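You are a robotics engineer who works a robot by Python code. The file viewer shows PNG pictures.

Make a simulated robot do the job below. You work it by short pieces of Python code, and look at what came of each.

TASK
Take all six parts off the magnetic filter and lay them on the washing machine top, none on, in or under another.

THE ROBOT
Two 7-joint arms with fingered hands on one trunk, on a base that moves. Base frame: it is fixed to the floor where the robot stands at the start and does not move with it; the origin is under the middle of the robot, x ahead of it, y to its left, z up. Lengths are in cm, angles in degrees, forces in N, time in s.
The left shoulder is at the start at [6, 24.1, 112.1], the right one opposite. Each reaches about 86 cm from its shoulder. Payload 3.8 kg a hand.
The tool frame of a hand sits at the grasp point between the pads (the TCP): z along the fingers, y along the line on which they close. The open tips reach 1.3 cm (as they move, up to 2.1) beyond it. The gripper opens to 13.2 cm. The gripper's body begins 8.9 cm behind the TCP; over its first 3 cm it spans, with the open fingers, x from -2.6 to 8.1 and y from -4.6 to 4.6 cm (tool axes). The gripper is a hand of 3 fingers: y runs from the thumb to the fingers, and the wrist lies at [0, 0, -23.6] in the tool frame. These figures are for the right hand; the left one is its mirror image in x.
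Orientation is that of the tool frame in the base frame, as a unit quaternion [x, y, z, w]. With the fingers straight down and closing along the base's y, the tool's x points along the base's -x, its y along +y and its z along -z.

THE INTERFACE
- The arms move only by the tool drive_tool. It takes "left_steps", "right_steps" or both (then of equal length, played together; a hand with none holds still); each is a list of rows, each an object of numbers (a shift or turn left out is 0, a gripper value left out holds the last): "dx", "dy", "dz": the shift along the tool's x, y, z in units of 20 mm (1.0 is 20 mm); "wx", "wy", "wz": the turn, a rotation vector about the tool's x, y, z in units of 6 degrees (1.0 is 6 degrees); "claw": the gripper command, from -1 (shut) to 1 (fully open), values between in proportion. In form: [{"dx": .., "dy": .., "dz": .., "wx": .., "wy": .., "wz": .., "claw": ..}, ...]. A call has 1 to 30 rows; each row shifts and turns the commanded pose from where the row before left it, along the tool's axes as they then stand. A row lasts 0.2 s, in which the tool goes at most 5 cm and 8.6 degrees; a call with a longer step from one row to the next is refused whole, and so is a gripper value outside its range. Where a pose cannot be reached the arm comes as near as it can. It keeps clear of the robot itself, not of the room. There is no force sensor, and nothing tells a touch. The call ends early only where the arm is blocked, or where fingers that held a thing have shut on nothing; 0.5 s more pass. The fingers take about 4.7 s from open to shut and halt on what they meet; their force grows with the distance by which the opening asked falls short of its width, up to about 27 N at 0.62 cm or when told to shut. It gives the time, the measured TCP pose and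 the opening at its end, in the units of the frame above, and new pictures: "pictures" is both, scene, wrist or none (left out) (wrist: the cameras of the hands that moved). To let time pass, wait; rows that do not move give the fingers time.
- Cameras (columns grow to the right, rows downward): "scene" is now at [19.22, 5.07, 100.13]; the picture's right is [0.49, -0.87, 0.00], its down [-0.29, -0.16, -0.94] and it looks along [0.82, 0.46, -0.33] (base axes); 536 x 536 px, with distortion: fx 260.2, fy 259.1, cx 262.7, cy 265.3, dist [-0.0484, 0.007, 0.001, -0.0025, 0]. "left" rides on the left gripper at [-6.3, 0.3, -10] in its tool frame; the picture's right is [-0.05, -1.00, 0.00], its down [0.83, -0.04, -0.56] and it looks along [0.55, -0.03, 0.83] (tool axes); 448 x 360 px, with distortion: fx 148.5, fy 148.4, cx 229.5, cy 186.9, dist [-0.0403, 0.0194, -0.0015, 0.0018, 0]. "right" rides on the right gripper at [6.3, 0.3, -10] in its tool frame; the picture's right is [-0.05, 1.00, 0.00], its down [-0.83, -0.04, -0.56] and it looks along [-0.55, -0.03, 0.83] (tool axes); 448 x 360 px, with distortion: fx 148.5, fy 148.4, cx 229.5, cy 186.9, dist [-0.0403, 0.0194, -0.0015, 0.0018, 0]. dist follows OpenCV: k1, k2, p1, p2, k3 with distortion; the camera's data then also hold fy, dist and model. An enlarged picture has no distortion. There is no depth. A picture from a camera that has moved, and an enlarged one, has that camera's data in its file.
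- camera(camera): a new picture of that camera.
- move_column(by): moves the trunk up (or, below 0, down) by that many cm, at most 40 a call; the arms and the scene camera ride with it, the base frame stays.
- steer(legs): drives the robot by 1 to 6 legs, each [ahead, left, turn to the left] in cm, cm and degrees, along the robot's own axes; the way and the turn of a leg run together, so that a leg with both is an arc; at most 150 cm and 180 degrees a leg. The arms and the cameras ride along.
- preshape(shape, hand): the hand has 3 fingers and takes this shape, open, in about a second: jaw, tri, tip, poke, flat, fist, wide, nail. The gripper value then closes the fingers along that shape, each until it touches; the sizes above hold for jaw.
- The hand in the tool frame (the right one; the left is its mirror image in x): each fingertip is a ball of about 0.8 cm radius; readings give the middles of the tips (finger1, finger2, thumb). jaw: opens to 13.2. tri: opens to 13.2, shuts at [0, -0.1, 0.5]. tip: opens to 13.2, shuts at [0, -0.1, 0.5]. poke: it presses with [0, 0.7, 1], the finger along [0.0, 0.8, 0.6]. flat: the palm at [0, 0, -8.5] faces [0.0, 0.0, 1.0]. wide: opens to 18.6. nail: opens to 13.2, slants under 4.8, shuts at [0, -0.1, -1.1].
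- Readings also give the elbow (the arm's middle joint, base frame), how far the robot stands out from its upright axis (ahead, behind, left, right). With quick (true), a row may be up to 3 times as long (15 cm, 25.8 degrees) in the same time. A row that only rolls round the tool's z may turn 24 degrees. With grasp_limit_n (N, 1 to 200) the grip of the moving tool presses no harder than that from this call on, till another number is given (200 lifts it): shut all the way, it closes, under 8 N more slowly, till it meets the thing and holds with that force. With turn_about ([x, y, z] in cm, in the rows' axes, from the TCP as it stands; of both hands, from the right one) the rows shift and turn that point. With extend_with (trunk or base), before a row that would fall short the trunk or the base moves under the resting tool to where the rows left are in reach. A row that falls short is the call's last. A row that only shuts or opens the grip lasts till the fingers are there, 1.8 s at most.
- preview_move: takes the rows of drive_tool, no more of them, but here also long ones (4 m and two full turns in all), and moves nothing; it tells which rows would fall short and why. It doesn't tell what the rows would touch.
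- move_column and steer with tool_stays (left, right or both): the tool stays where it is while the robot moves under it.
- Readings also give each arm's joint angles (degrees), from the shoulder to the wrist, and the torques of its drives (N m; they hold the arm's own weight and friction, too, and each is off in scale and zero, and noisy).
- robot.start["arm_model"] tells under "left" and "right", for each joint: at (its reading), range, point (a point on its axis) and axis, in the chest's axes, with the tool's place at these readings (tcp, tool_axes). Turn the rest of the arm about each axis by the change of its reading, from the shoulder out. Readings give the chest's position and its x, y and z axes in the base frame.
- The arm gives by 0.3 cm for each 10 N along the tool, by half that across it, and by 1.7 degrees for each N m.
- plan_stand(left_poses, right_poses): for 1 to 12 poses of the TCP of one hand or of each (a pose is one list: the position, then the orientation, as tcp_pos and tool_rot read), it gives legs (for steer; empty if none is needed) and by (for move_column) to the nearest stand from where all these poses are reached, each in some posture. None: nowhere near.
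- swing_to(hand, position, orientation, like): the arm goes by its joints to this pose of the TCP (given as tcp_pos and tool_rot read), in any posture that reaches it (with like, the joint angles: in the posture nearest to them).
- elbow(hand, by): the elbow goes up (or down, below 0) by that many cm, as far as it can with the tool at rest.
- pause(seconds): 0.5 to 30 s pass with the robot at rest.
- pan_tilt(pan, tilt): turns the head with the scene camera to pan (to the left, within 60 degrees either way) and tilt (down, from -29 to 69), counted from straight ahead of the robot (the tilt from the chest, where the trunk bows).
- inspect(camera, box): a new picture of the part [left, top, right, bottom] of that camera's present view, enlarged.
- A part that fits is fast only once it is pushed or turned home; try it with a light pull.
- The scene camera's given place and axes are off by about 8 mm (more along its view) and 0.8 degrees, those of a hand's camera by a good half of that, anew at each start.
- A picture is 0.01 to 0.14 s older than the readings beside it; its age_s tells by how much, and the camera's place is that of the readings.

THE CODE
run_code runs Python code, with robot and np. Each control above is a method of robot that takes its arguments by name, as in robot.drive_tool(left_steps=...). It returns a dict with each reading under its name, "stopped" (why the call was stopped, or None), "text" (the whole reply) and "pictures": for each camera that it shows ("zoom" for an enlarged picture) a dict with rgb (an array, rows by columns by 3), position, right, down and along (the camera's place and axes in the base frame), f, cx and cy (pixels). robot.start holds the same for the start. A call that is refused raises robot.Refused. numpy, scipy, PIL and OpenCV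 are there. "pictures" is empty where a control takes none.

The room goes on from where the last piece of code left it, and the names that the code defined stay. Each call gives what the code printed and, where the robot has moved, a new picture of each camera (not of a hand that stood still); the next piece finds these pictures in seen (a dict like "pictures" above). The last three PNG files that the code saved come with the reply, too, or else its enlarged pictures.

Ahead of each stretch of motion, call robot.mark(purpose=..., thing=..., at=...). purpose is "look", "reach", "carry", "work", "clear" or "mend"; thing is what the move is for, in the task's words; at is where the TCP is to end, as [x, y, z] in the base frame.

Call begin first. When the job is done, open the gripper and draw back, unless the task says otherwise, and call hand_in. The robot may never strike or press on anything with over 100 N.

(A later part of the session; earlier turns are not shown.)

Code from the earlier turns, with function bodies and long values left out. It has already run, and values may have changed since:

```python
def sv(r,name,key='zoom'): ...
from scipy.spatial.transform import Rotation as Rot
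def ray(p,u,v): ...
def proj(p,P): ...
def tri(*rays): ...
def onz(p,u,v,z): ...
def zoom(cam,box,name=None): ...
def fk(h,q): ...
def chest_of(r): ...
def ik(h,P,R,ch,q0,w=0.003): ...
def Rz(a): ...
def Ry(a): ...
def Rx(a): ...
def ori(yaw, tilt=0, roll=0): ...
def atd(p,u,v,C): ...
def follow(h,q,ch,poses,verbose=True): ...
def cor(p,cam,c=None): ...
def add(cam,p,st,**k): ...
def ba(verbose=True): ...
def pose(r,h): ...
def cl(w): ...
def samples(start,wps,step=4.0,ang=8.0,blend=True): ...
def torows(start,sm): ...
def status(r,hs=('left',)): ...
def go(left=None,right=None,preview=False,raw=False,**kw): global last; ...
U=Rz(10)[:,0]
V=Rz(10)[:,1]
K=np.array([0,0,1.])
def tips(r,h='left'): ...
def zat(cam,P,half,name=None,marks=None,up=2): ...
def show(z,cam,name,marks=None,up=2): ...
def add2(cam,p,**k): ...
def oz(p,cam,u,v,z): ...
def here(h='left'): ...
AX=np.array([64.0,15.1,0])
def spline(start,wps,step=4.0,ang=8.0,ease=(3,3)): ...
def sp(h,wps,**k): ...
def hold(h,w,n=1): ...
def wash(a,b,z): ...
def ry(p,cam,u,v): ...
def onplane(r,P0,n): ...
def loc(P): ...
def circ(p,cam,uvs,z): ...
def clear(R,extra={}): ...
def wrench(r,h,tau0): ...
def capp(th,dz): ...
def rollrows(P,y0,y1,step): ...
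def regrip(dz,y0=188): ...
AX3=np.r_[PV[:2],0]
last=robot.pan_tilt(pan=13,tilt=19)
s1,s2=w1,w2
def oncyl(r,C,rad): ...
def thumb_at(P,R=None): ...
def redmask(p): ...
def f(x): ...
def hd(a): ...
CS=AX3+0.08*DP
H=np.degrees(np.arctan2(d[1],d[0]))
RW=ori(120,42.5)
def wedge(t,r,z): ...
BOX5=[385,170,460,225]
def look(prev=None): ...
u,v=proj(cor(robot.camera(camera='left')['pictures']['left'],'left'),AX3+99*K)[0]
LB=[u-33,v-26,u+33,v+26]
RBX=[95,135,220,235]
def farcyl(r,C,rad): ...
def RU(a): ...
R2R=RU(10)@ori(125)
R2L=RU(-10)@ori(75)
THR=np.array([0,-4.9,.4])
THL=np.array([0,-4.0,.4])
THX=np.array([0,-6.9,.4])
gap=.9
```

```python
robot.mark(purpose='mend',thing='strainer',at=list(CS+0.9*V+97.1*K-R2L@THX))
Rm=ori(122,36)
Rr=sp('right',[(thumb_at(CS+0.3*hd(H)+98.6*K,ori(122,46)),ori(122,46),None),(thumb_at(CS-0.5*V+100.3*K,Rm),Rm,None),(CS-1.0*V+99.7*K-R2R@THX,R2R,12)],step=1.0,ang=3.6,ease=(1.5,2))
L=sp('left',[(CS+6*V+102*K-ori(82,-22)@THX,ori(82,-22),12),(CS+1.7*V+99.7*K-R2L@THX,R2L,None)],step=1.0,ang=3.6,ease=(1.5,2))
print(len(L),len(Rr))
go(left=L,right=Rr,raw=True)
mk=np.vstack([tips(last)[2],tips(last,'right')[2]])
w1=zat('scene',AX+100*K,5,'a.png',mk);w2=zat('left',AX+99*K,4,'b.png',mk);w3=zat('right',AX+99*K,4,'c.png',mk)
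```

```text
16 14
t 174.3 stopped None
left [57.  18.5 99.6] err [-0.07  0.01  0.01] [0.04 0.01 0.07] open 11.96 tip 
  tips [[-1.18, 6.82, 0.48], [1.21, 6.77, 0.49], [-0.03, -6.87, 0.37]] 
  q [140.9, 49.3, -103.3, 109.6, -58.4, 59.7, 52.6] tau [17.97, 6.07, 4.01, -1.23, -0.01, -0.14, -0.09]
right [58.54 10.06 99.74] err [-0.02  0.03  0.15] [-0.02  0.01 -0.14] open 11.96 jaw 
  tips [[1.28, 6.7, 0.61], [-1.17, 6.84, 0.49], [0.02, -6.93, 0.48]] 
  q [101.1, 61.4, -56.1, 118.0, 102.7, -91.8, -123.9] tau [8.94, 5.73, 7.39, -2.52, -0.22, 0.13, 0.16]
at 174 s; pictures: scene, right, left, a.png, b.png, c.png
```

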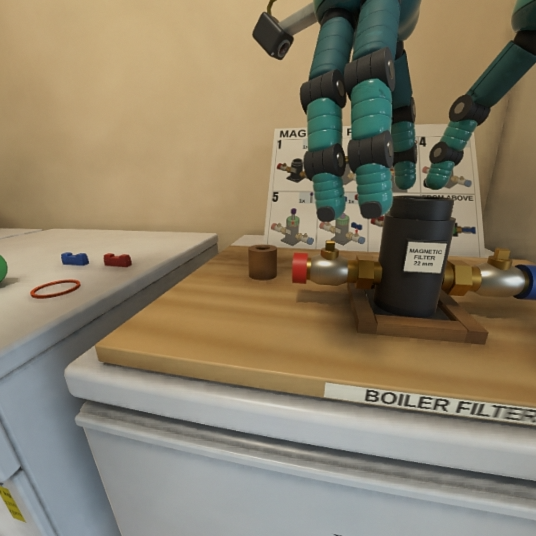

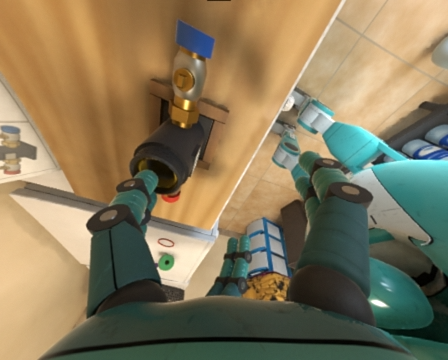

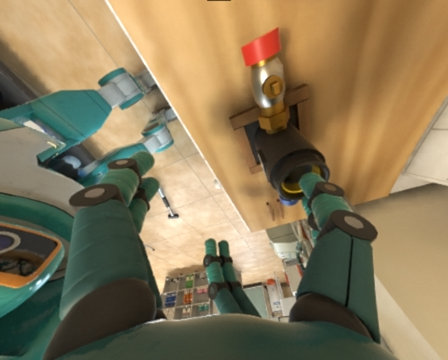

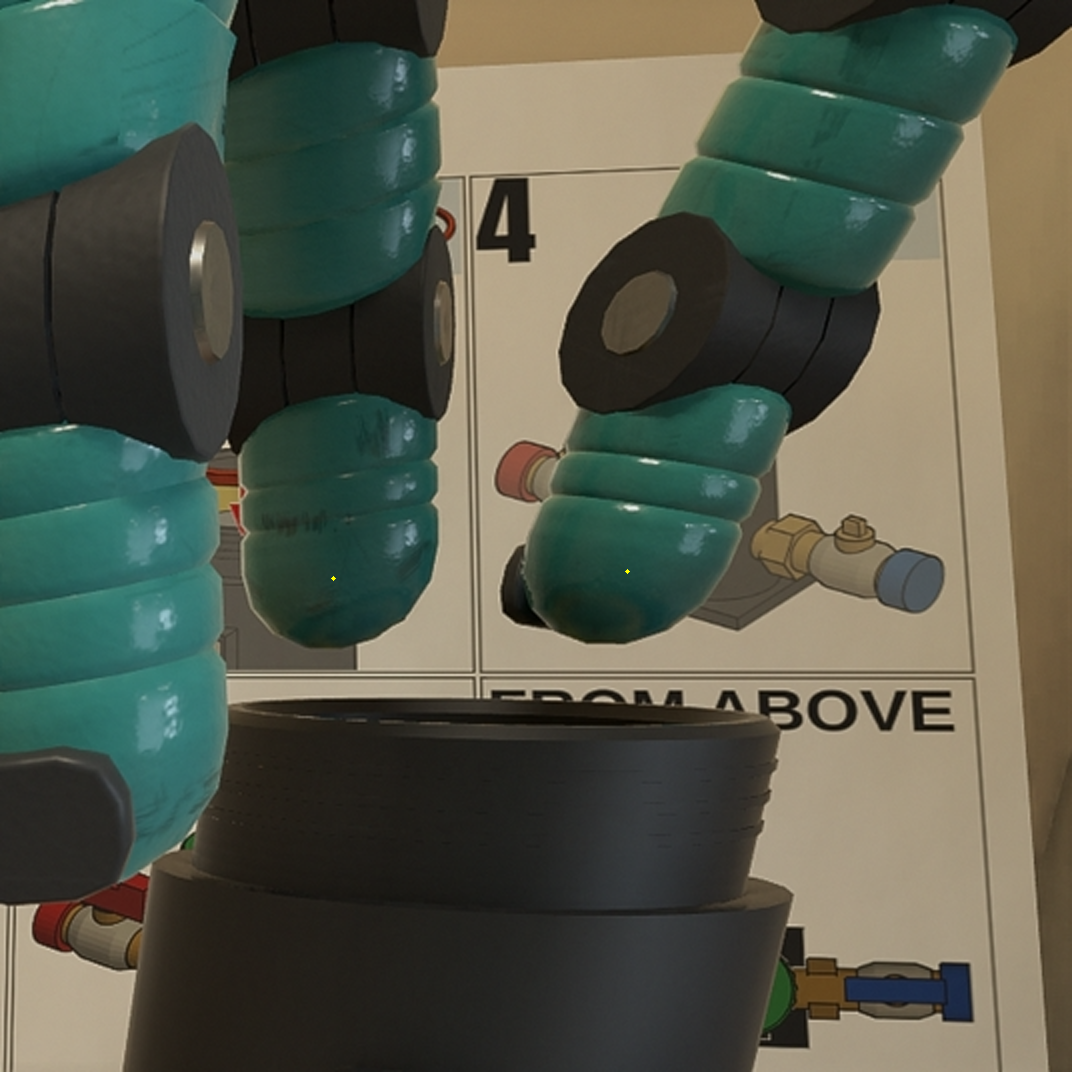

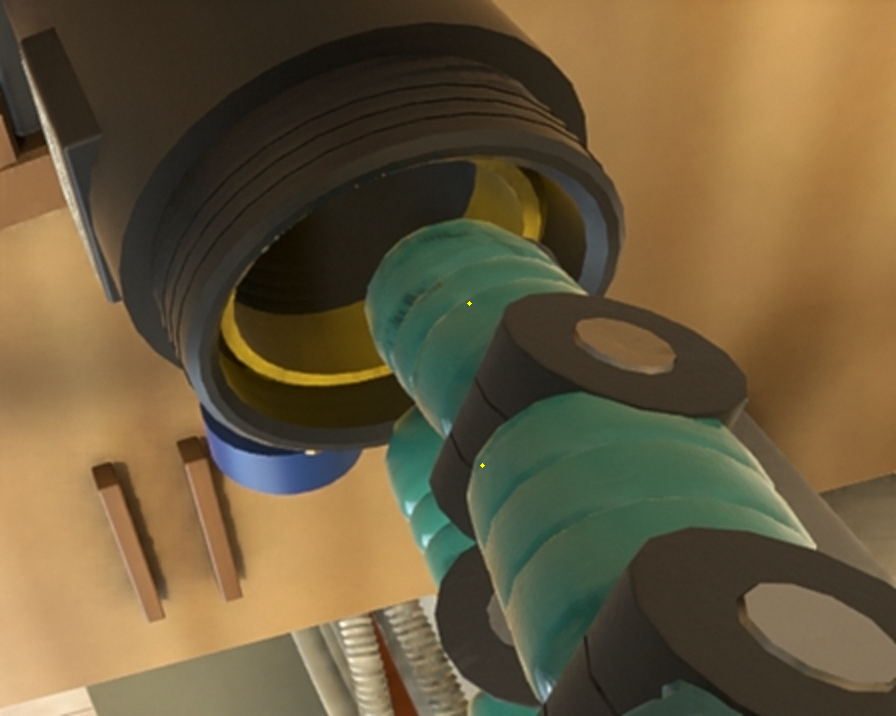

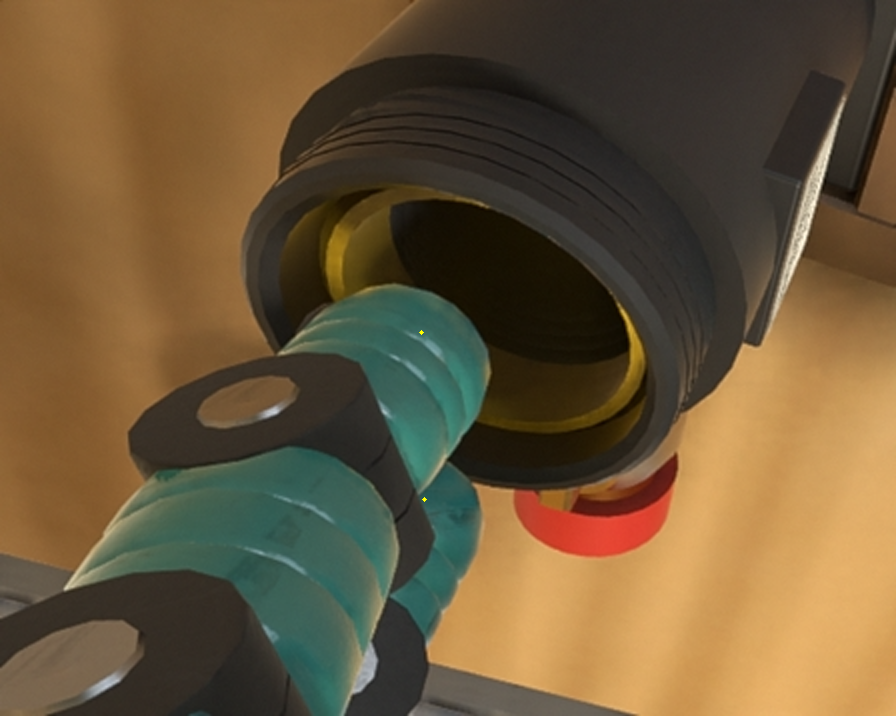

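```python
print('CS',loc(CS))
print('L neck',circ(w2,'left',[(186,350),(623,215),(470,128),(300,195),(340,448),(230,420),(580,152)],98.25),'thumb',loc(oz(w2,'left',468,303,99.8)))
print('R neck',circ(w3,'right',[(243,250),(685,385),(390,152),(580,220),(550,487),(655,450),(290,178)],98.25),'thumb',loc(oz(w3,'right',395,368,99.8)))
print('L tip',loc(tri(ry(w1,'scene',340,553),ry(w2,'left',468,303))[0]),'R tip',loc(tri(ry(w1,'scene',632,547),ry(w3,'right',395,368))[0]),'neck',loc(onplane(ry(w1,'scene',497,714),CS,U)))
```

```text
CS [ 0.02 -0.1   0.  ]
L neck (array([-0.17,  0.22]), 2.46) thumb [-0.1   1.75 99.8 ]
R neck (array([0.09, 0.38]), 2.54) thumb [ 0.28 -0.46 99.8 ]
L tip [-0.13  1.74 99.91] R tip [  0.07  -1.   100.11] neck [ 0.02 -0.12 98.36]
at 174 s; pictures: none, as the robot has not moved
```

```python
C2=CS-0.08*U-0.06*V
R2R=RU(8.5)@ori(125);R2L=RU(-8.5)@ori(75)
def two(g,z,st): return dict(left=(C2+g*V+z*K-R2L@THX,R2L,None,st),right=(C2-g*V+z*K-R2R@THX,R2R,None,st))
def go2(seq,**k):
    s=[two(g,z,9) for g,z in seq];return go(left=[a['left'] for a in s],right=[a['right'] for a in s],**k)
TL0=np.array(last['left_joint torques']);TR0=np.array(last['right_joint torques'])
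go2([(1.0,99.3),(.94,98.6),(.93,98.0),(.93,97.6),(.93,97.25),(.94,96.95)])
print(np.array(last['left_joint torques'])-TL0,np.array(last['right_joint torques'])-TR0)
w1=zat('scene',AX+100*K,5,'a.png');w2=zat('left',AX+99*K,4,'b.png');w3=zat('right',AX+99*K,4,'c.png')
```

```text
t 175.9 stopped None
left [57.16 17.58 96.82] err [ 0.03 -0.09 -0.09] [-0.03 -0.2   0.02] open 12.05 tip 
  tips [[-1.18, 6.82, 0.48], [1.21, 6.77, 0.49], [0.02, -6.88, 0.52]] 
  q [139.5, 45.7, -104.8, 109.2, -61.2, 57.8, 55.1] tau [18.73, 5.98, 3.7, -1.18, -0.03, -0.05, -0.02]
right [58.46 10.21 96.96] err [-0.02  0.19  0.05] [-0.19  0.09 -0.07] open 11.96 jaw 
  tips [[1.28, 6.7, 0.61], [-1.17, 6.84, 0.49], [0.03, -6.96, 0.44]] 
  q [99.0, 60.2, -58.2, 119.0, 99.1, -90.9, -123.2] tau [9.56, 5.04, 7.24, -2.33, -0.03, -0.1, 0.23]
[ 0.76 -0.09 -0.31  0.05 -0.02  0.09  0.07] [ 0.62 -0.69 -0.15  0.19  0.19 -0.23  0.07]
at 176 s; pictures: scene, right, left, a.png, b.png, c.png
```

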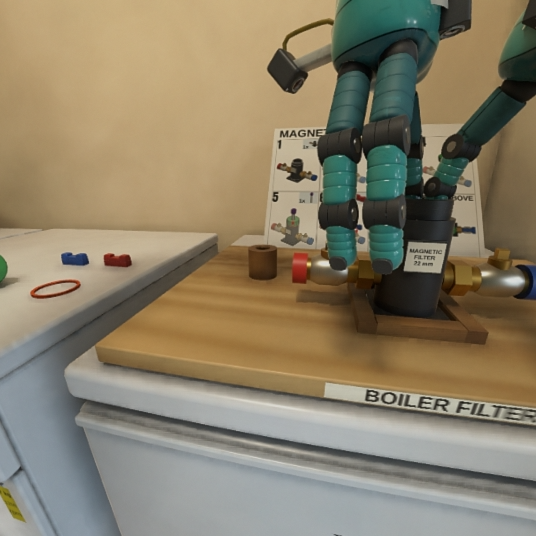

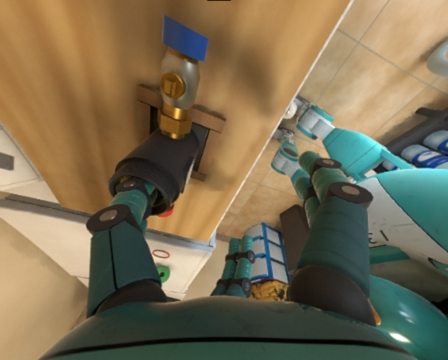

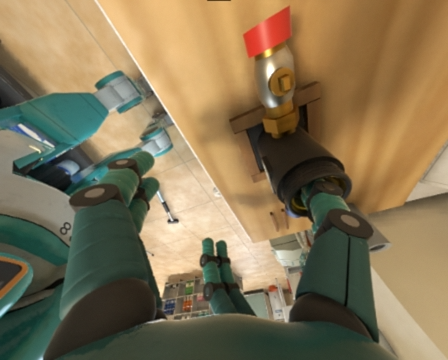

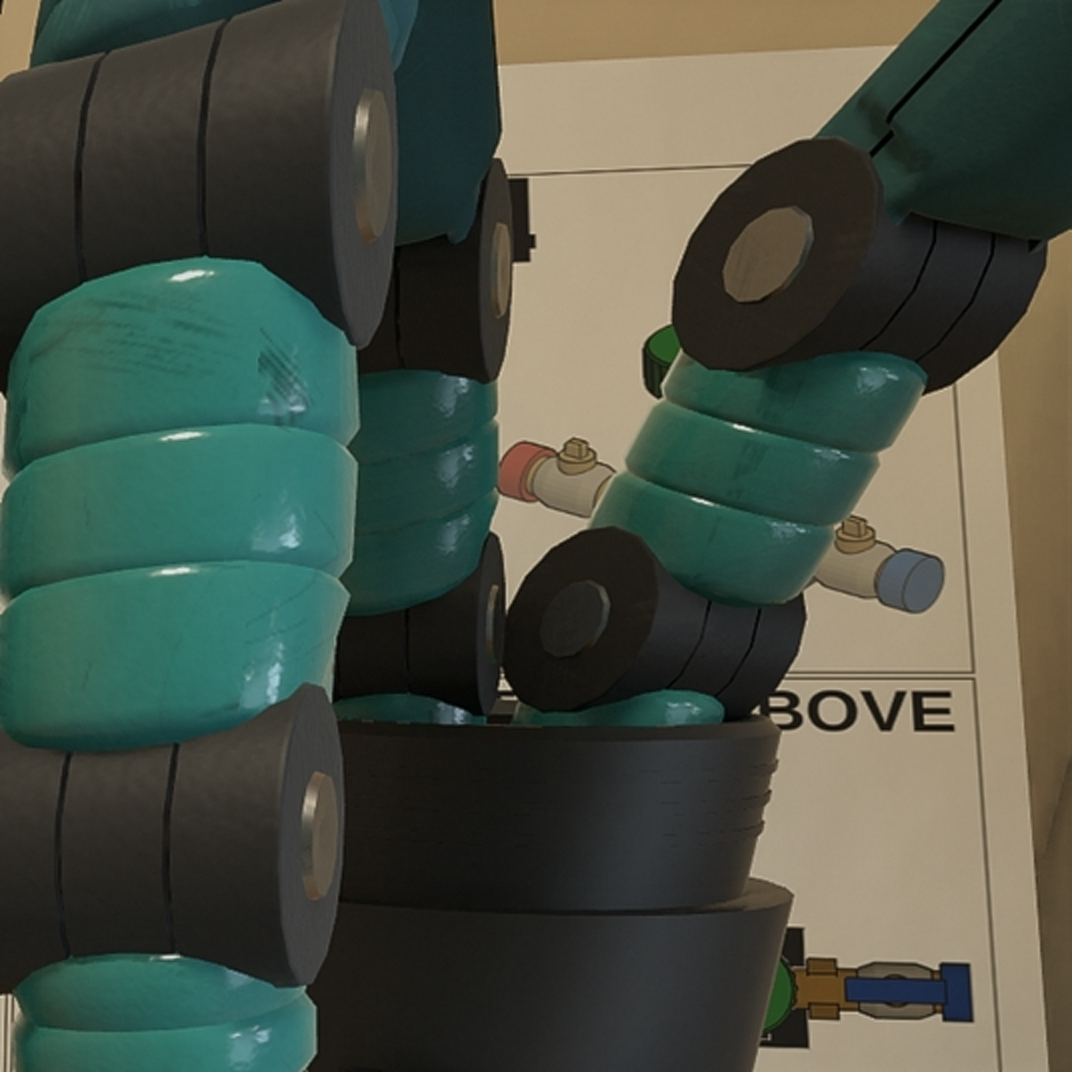

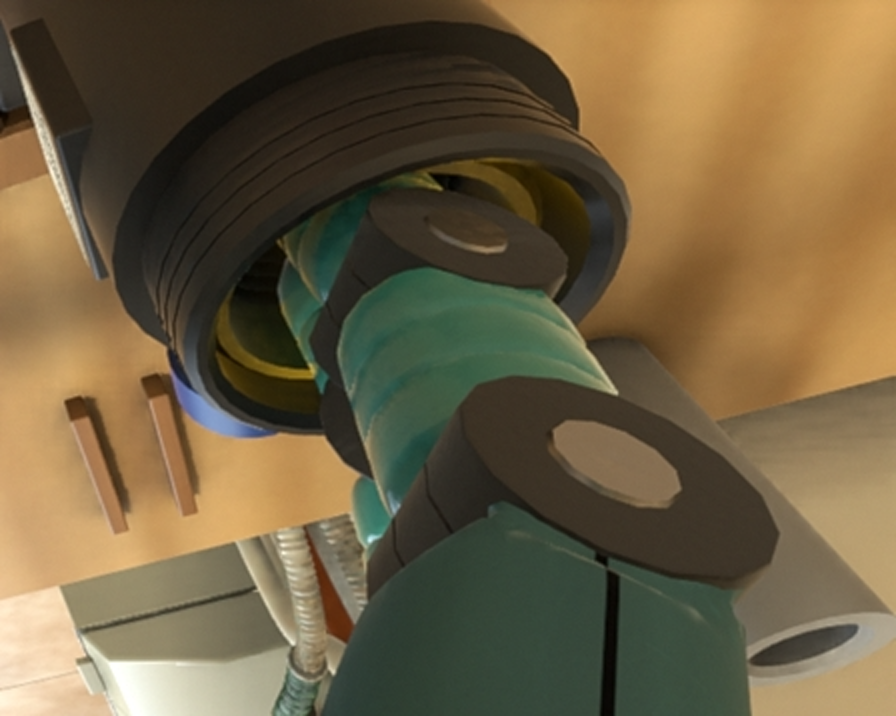

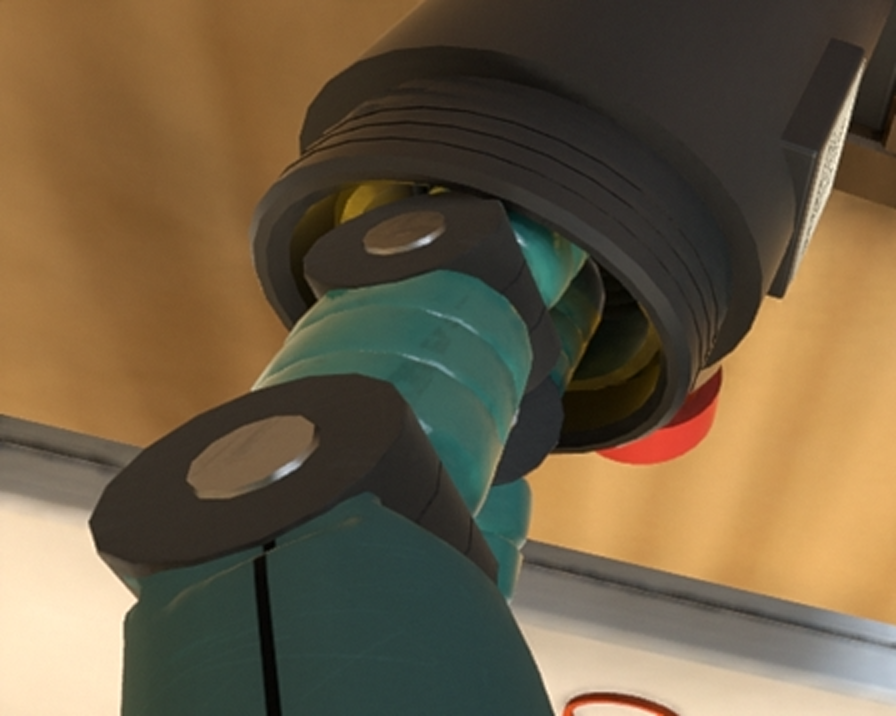

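```python
robot.mark(purpose='work',thing='strainer',at=list(C2+1.1*V+100.5*K-R2L@THX))
go2([(1.03,96.93),(1.12,96.93)])
print(np.array(last['left_joint torques'])-TL0,np.array(last['right_joint torques'])-TR0)
def force(r,h,tau0,pt):
    q=np.array(r[h+'_joint angles']);cp,cR=chest_of(r);p0,R0,_=fk(h,q);J=[]
    for i in range(7):
        dq=q.copy();dq[i]+=0.01;p,R,_=fk(h,dq);J.append(cR@(p+R@pt-p0-R0@pt)/100/np.radians(0.01))
    W=1/np.array([.6,.6,.35,.25,.08,.08,.04])
    return np.linalg.lstsq(np.array(J)*W[:,None],(np.array(r[h+'_joint torques'])-tau0)*W,rcond=None)[0]@np.c_[U,V,K]
print(force(last,'left',TL0,THX),force(last,'right',TR0,THX))
```

```text
t 176.8 stopped None
left [57.04 17.74 96.75] err [-0.06 -0.1  -0.14] [ 0.04 -0.3  -0.13] open 12.09 tip 
  tips [[-1.18, 6.82, 0.48], [1.21, 6.77, 0.49], [-0.01, -6.99, 0.39]] 
  q [139.3, 45.9, -104.8, 109.4, -61.4, 57.7, 54.9] tau [17.71, 6.76, 3.35, -1.42, 0.01, 0.49, 0.03]
right [58.56  9.95 96.9 ] err [0.05 0.11 0.01] [-0.14  0.17  0.24] open 12.06 jaw 
  tips [[1.28, 6.7, 0.61], [-1.17, 6.84, 0.49], [0.03, -6.96, 0.44]] 
  q [98.9, 60.3, -58.1, 119.0, 99.3, -91.0, -123.6] tau [9.52, 6.34, 7.06, -2.67, -0.32, -0.55, 0.39]
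[-0.26  0.69 -0.66 -0.19  0.02  0.63  0.12] [ 0.58  0.61 -0.33 -0.15 -0.1  -0.68  0.23]
[-0.36  2.8   0.87] [-0.35 -3.27  0.87]
at 177 s; pictures: scene
```

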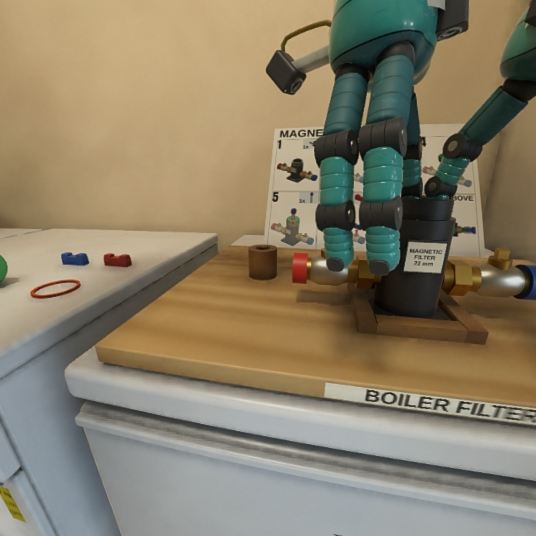

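```python
go2([(1.24,96.95),(1.27,97.2),(1.27,97.6),(1.27,98.1),(1.27,98.6),(1.27,99.0)])
print(force(last,'left',TL0,THX),force(last,'right',TR0,THX))
w1=zat('scene',AX+100*K,5,'a.png');w2=zat('left',AX+99*K,4,'b.png');w3=zat('right',AX+99*K,4,'c.png')
```

```text
t 178.5 stopped None
left [57.08 17.73 98.76] err [ 0.   -0.26 -0.2 ] [-0.02 -0.25 -0.71] open 11.97 tip 
  tips [[-1.18, 6.82, 0.48], [1.21, 6.77, 0.49], [0.05, -6.9, 0.46]] 
  q [140.5, 47.0, -103.1, 108.4, -59.1, 60.6, 53.1] tau [18.16, 8.64, 2.88, -1.9, -0.12, 1.05, 0.25]
right [58.24  9.99 98.98] err [-0.3   0.3   0.02] [-0.02  0.07  0.85] open 12.07 jaw 
  tips [[1.28, 6.7, 0.61], [-1.17, 6.84, 0.49], [0.04, -6.83, 0.31]] 
  q [100.7, 60.7, -56.6, 118.3, 101.7, -92.7, -124.1] tau [8.78, 8.36, 6.63, -2.7, -0.4, -1.09, 0.68]
[-0.39  6.29  3.32] [-0.33 -6.16  0.75]
at 178 s; pictures: scene, right, left, a.png, b.png, c.png
```

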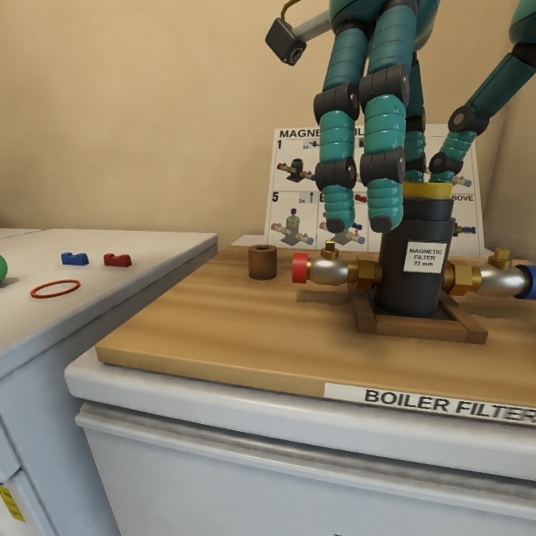

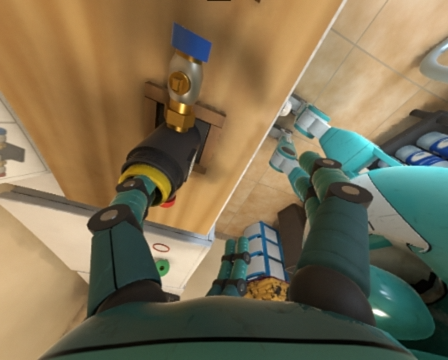

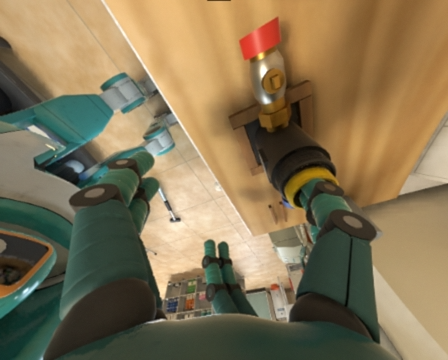

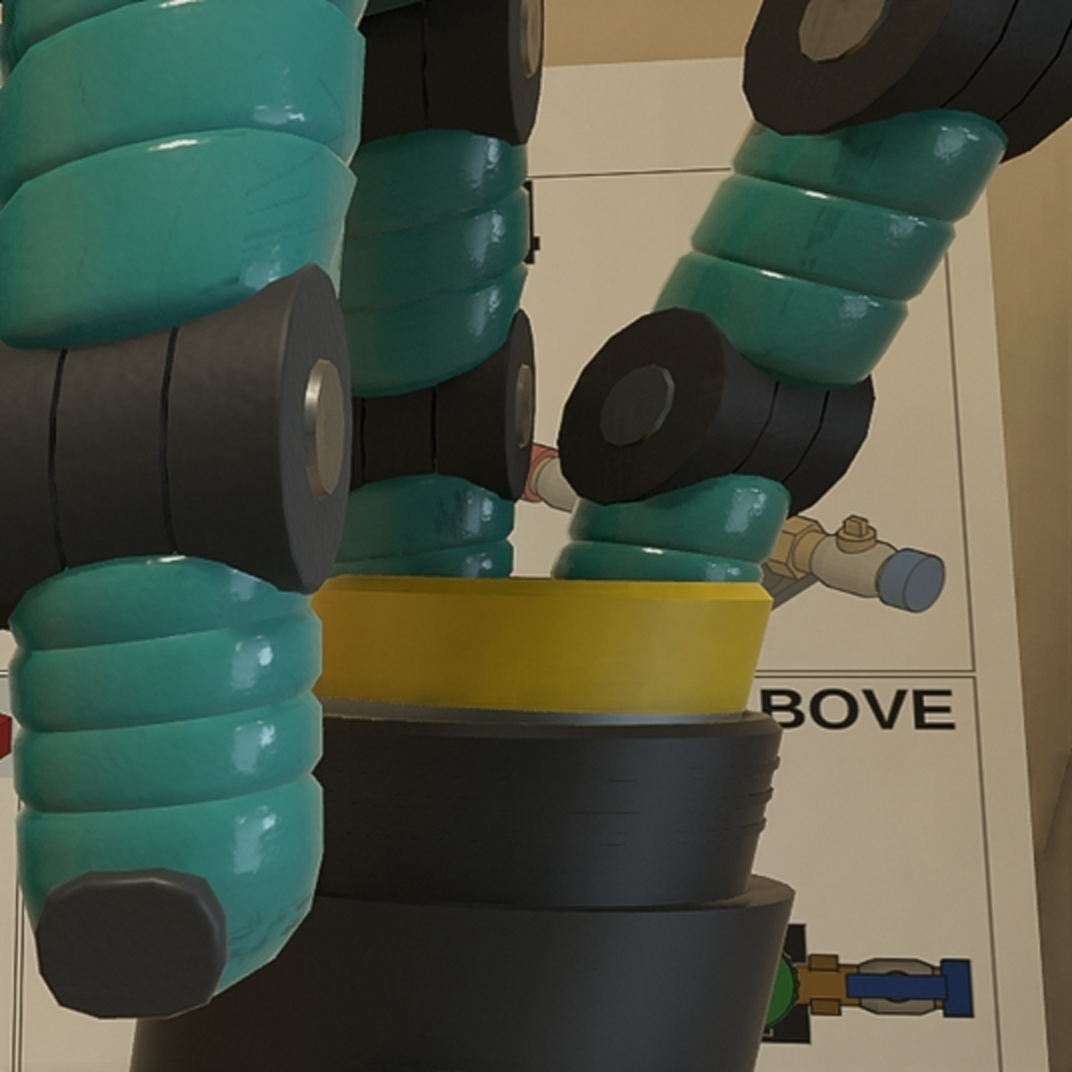

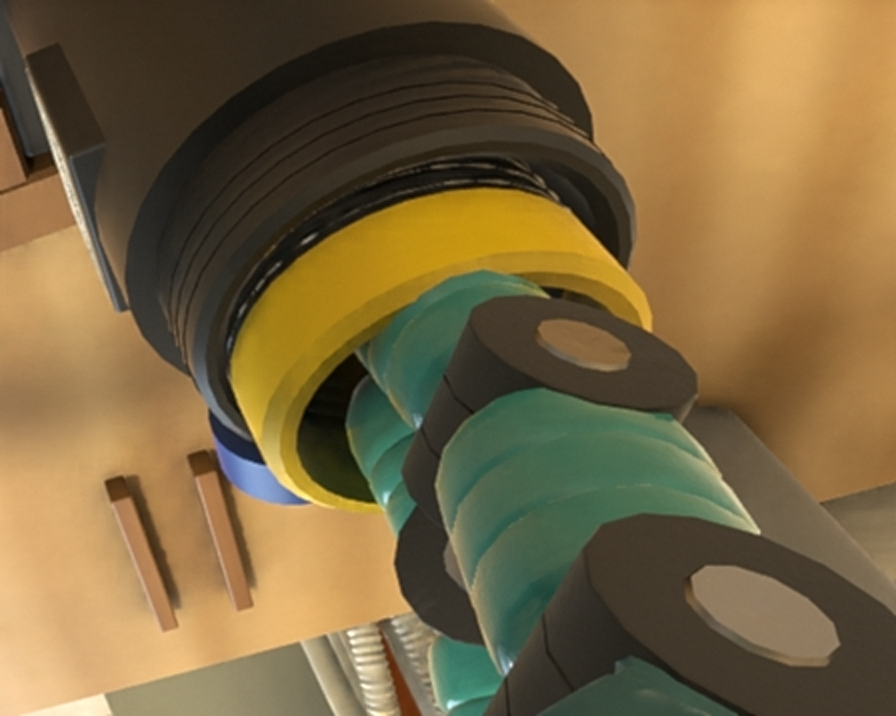

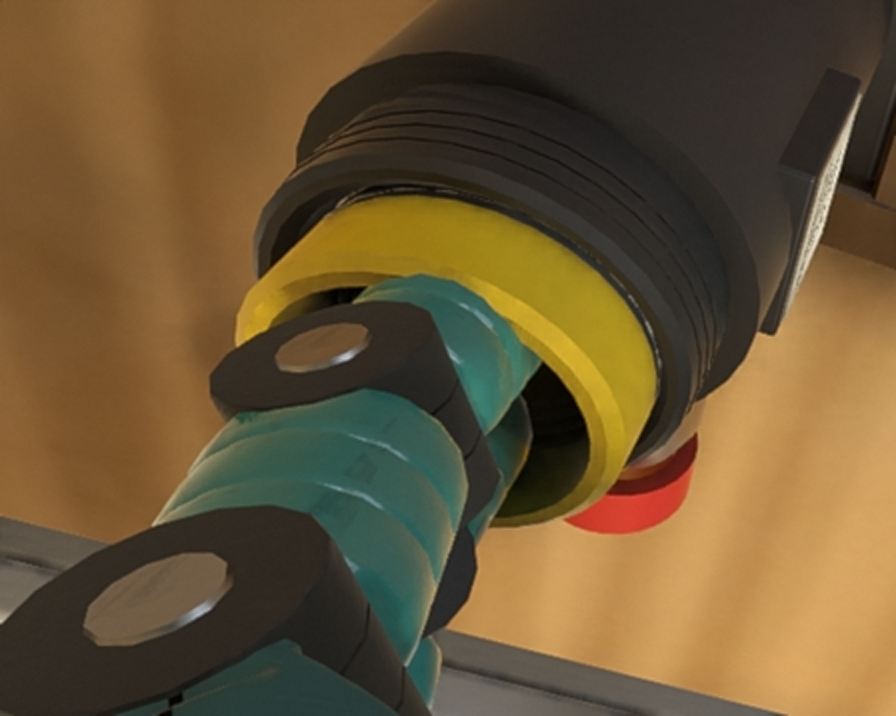

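```python
C2=C2+0.08*U
go2([(1.27,99.4),(1.27,100.0),(1.27,100.6),(1.27,101.05),(1.27,101.3)])
print(force(last,'left',TL0,THX),force(last,'right',TR0,THX))
w0=zat('scene',AX+100*K,5,'b.png')
go(left=[two(0.68,101.3,0.2)['left']],right=[two(1.32,101.3,0.02)['right']])
print(force(last,'left',TL0,THX),force(last,'right',TR0,THX))
w1=zat('scene',AX+100*K,5,'a.png');w2=zat('left',AX+101*K,4,'c.png')
```

```text
t 180.0 stopped None
left [ 57.15  17.65 101.32] err [-0.01 -0.35  0.06] [-0.09 -0.17 -0.88] open 12.05 tip 
  tips [[-1.18, 6.82, 0.48], [1.21, 6.77, 0.49], [0.05, -6.9, 0.46]] 
  q [141.9, 47.8, -101.4, 107.1, -56.9, 63.5, 51.9] tau [17.79, 8.45, 2.59, -1.73, -0.19, 1.04, 0.28]
right [ 58.46   9.85 101.31] err [-0.16  0.14  0.05] [-0.12  0.12  0.85] open 12.0 jaw 
  tips [[1.28, 6.7, 0.61], [-1.17, 6.84, 0.49], [0.04, -6.83, 0.31]] 
  q [102.9, 60.7, -55.1, 116.8, 104.3, -94.9, -124.3] tau [9.01, 7.74, 6.73, -3.24, -0.5, -1.13, 0.64]
[0.01 6.05 2.08] [ 0.1  -6.11  0.72]
t 180.9 stopped None
left [ 57.24  17.47 101.17] err [-0.02  0.05 -0.09] [-0.1  -0.11  0.01] open 11.96 tip 
  tips [[-1.18, 6.82, 0.48], [1.21, 6.77, 0.49], [0.02, -6.82, 0.47]] 
  q [142.0, 47.1, -101.3, 106.6, -56.8, 63.5, 52.8] tau [18.78, 5.81, 3.64, -1.74, -0.03, 0.28, 0.09]
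right [ 58.5    9.73 101.27] err [-0.13  0.07  0.01] [-0.13  0.15  0.44] open 12.03 jaw 
  tips [[1.28, 6.7, 0.61], [-1.17, 6.84, 0.49], [0.01, -6.76, 0.44]] 
  q [102.9, 60.8, -55.1, 116.8, 104.3, -94.9, -124.0] tau [8.98, 7.28, 7.05, -2.79, -0.31, -0.64, 0.52]
[-0.18  2.43  1.57] [-0.3  -4.06  0.78]
at 181 s; pictures: scene, right, left, b.png, a.png, c.png
```

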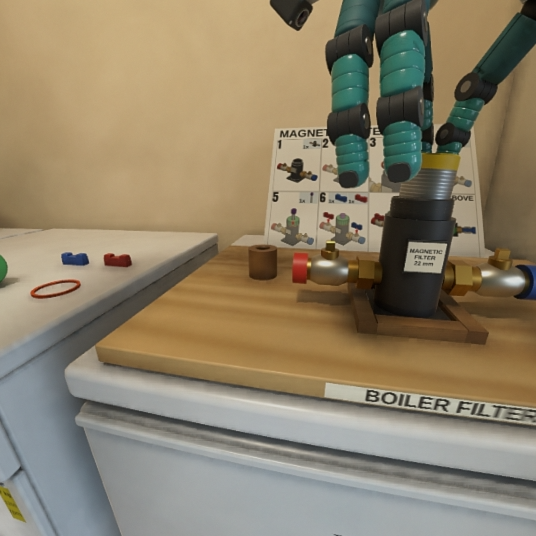

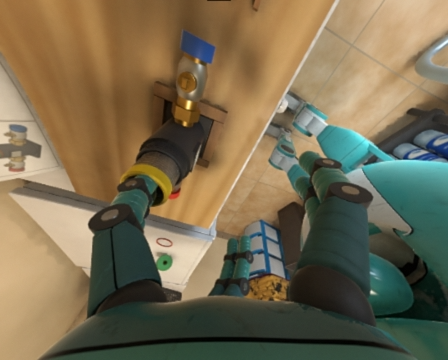

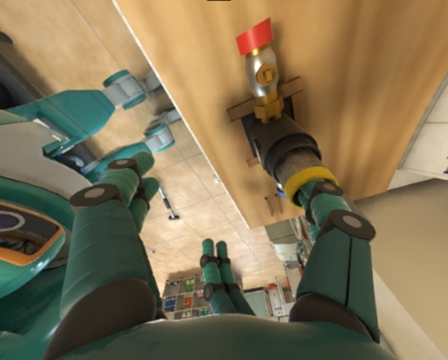

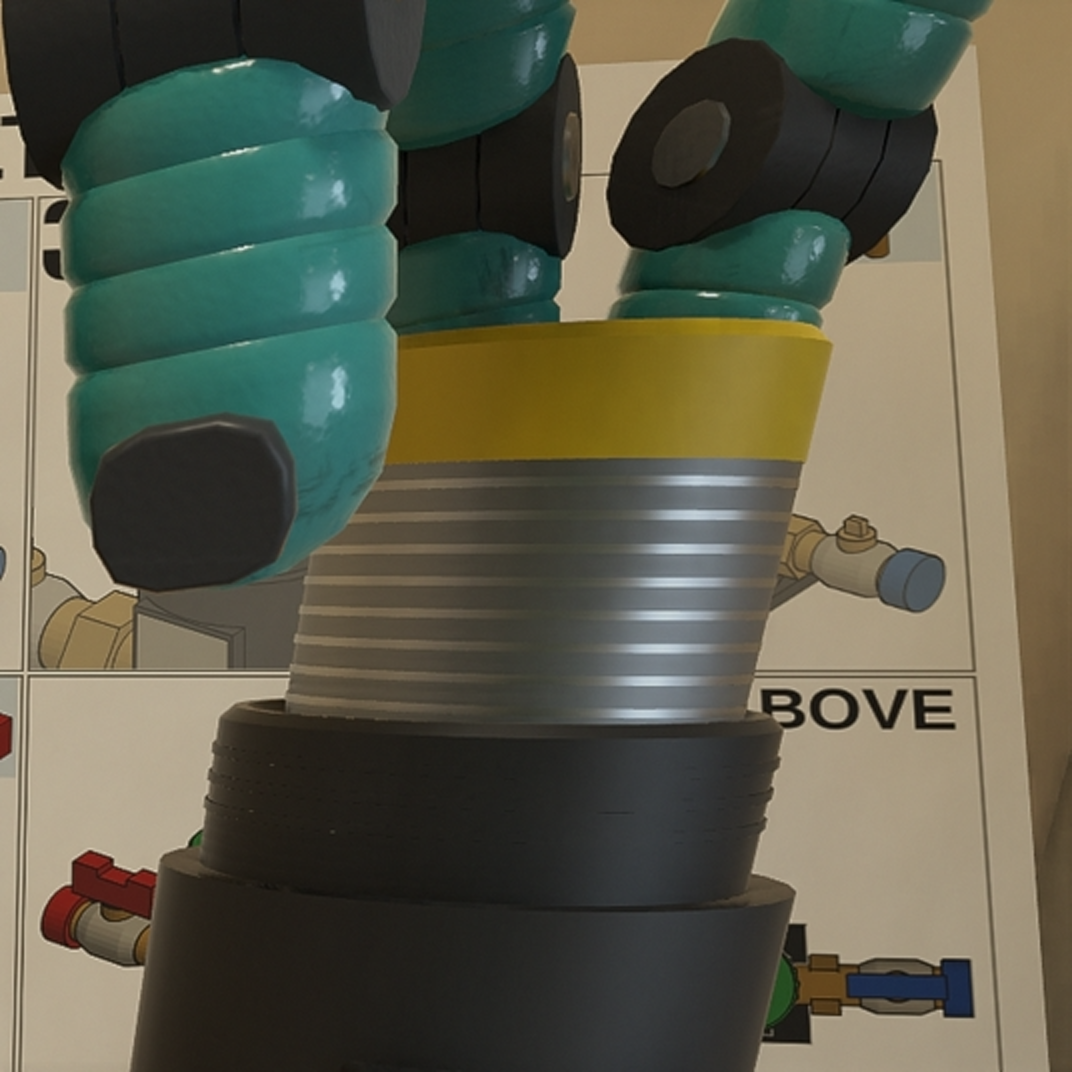

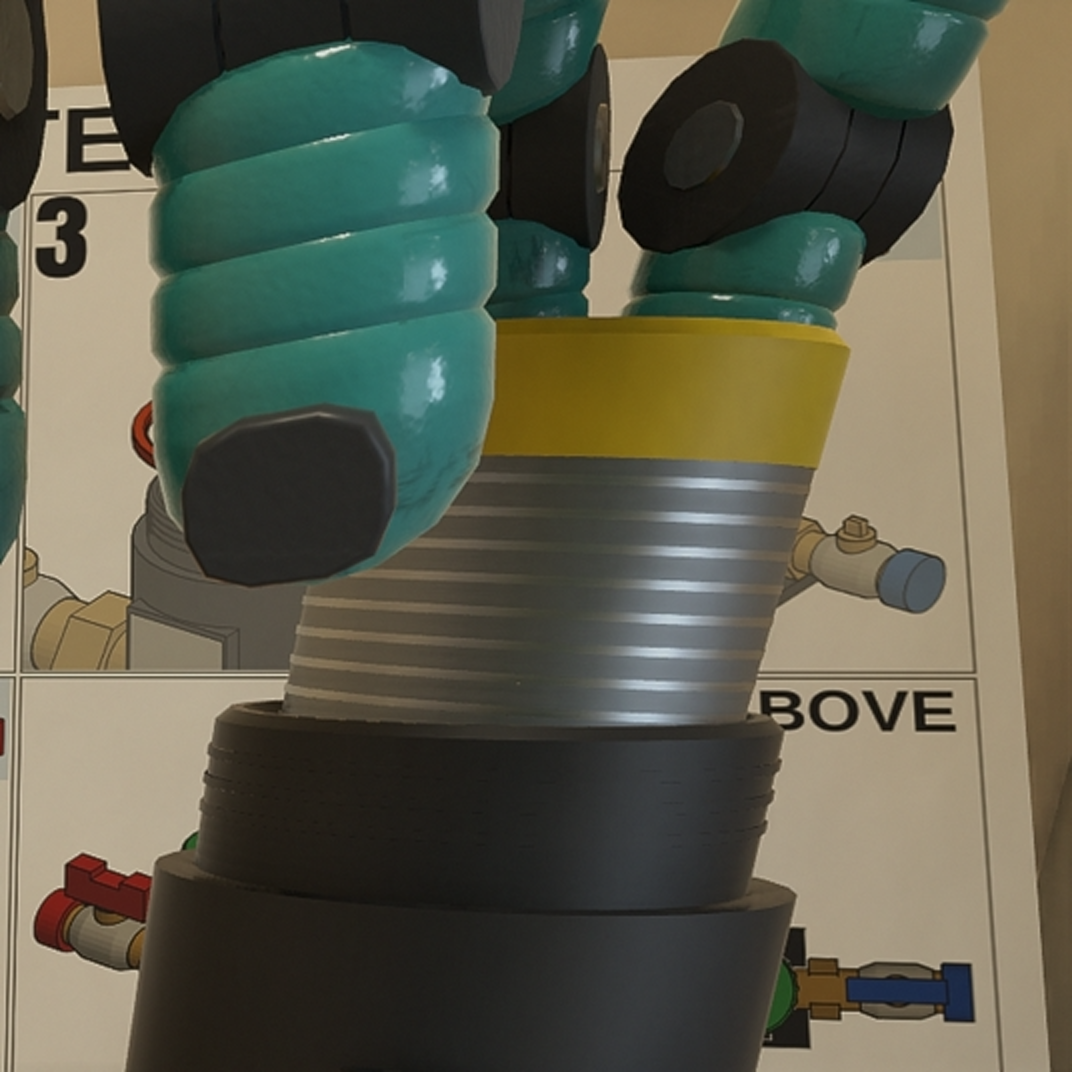

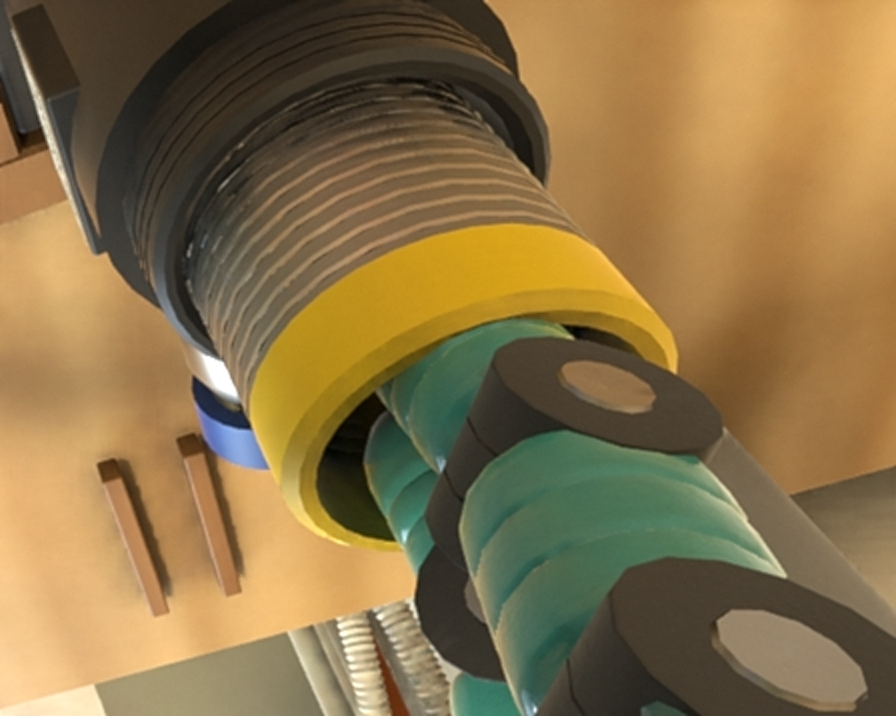

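```python
robot.mark(purpose='reach',thing='strainer',at=list(CS+100.7*K))
go(left=[two(0.55,101.3,0.2)['left'],two(0.55,101.8,0.3)['left'],two(0.8,103.4,0.9)['left']],right=[two(1.38,101.3,0.1)['right']])
print(force(last,'left',TL0,THX),force(last,'right',TR0,THX))
w1=zat('scene',AX+100*K,5,'a.png');w2=zat('left',AX+101*K,4,'b.png');w3=zat('right',AX+101*K,4,'c.png')
```

```text
t 182.4 stopped None
left [ 57.15  17.42 103.29] err [-0.09 -0.12 -0.07] [-0.1 -0.1  0.1] open 11.98 tip 
  tips [[-1.18, 6.82, 0.48], [1.21, 6.77, 0.49], [0.02, -6.87, 0.42]] 
  q [143.3, 47.9, -99.9, 105.2, -54.9, 66.2, 52.1] tau [18.63, 5.83, 3.92, -1.51, -0.01, -0.03, -0.05]
right [ 58.46   9.71 101.28] err [-0.18  0.11  0.02] [-0.28  0.12  0.19] open 12.03 jaw 
  tips [[1.28, 6.7, 0.61], [-1.17, 6.84, 0.49], [0.01, -6.96, 0.42]] 
  q [102.9, 60.9, -55.0, 116.8, 104.3, -95.0, -123.8] tau [9.34, 6.1, 7.32, -2.91, -0.36, -0.32, 0.38]
[-0.16  0.73  0.85] [ 0.12 -2.43  0.75]
at 182 s; pictures: scene, left, a.png, b.png, c.png
```

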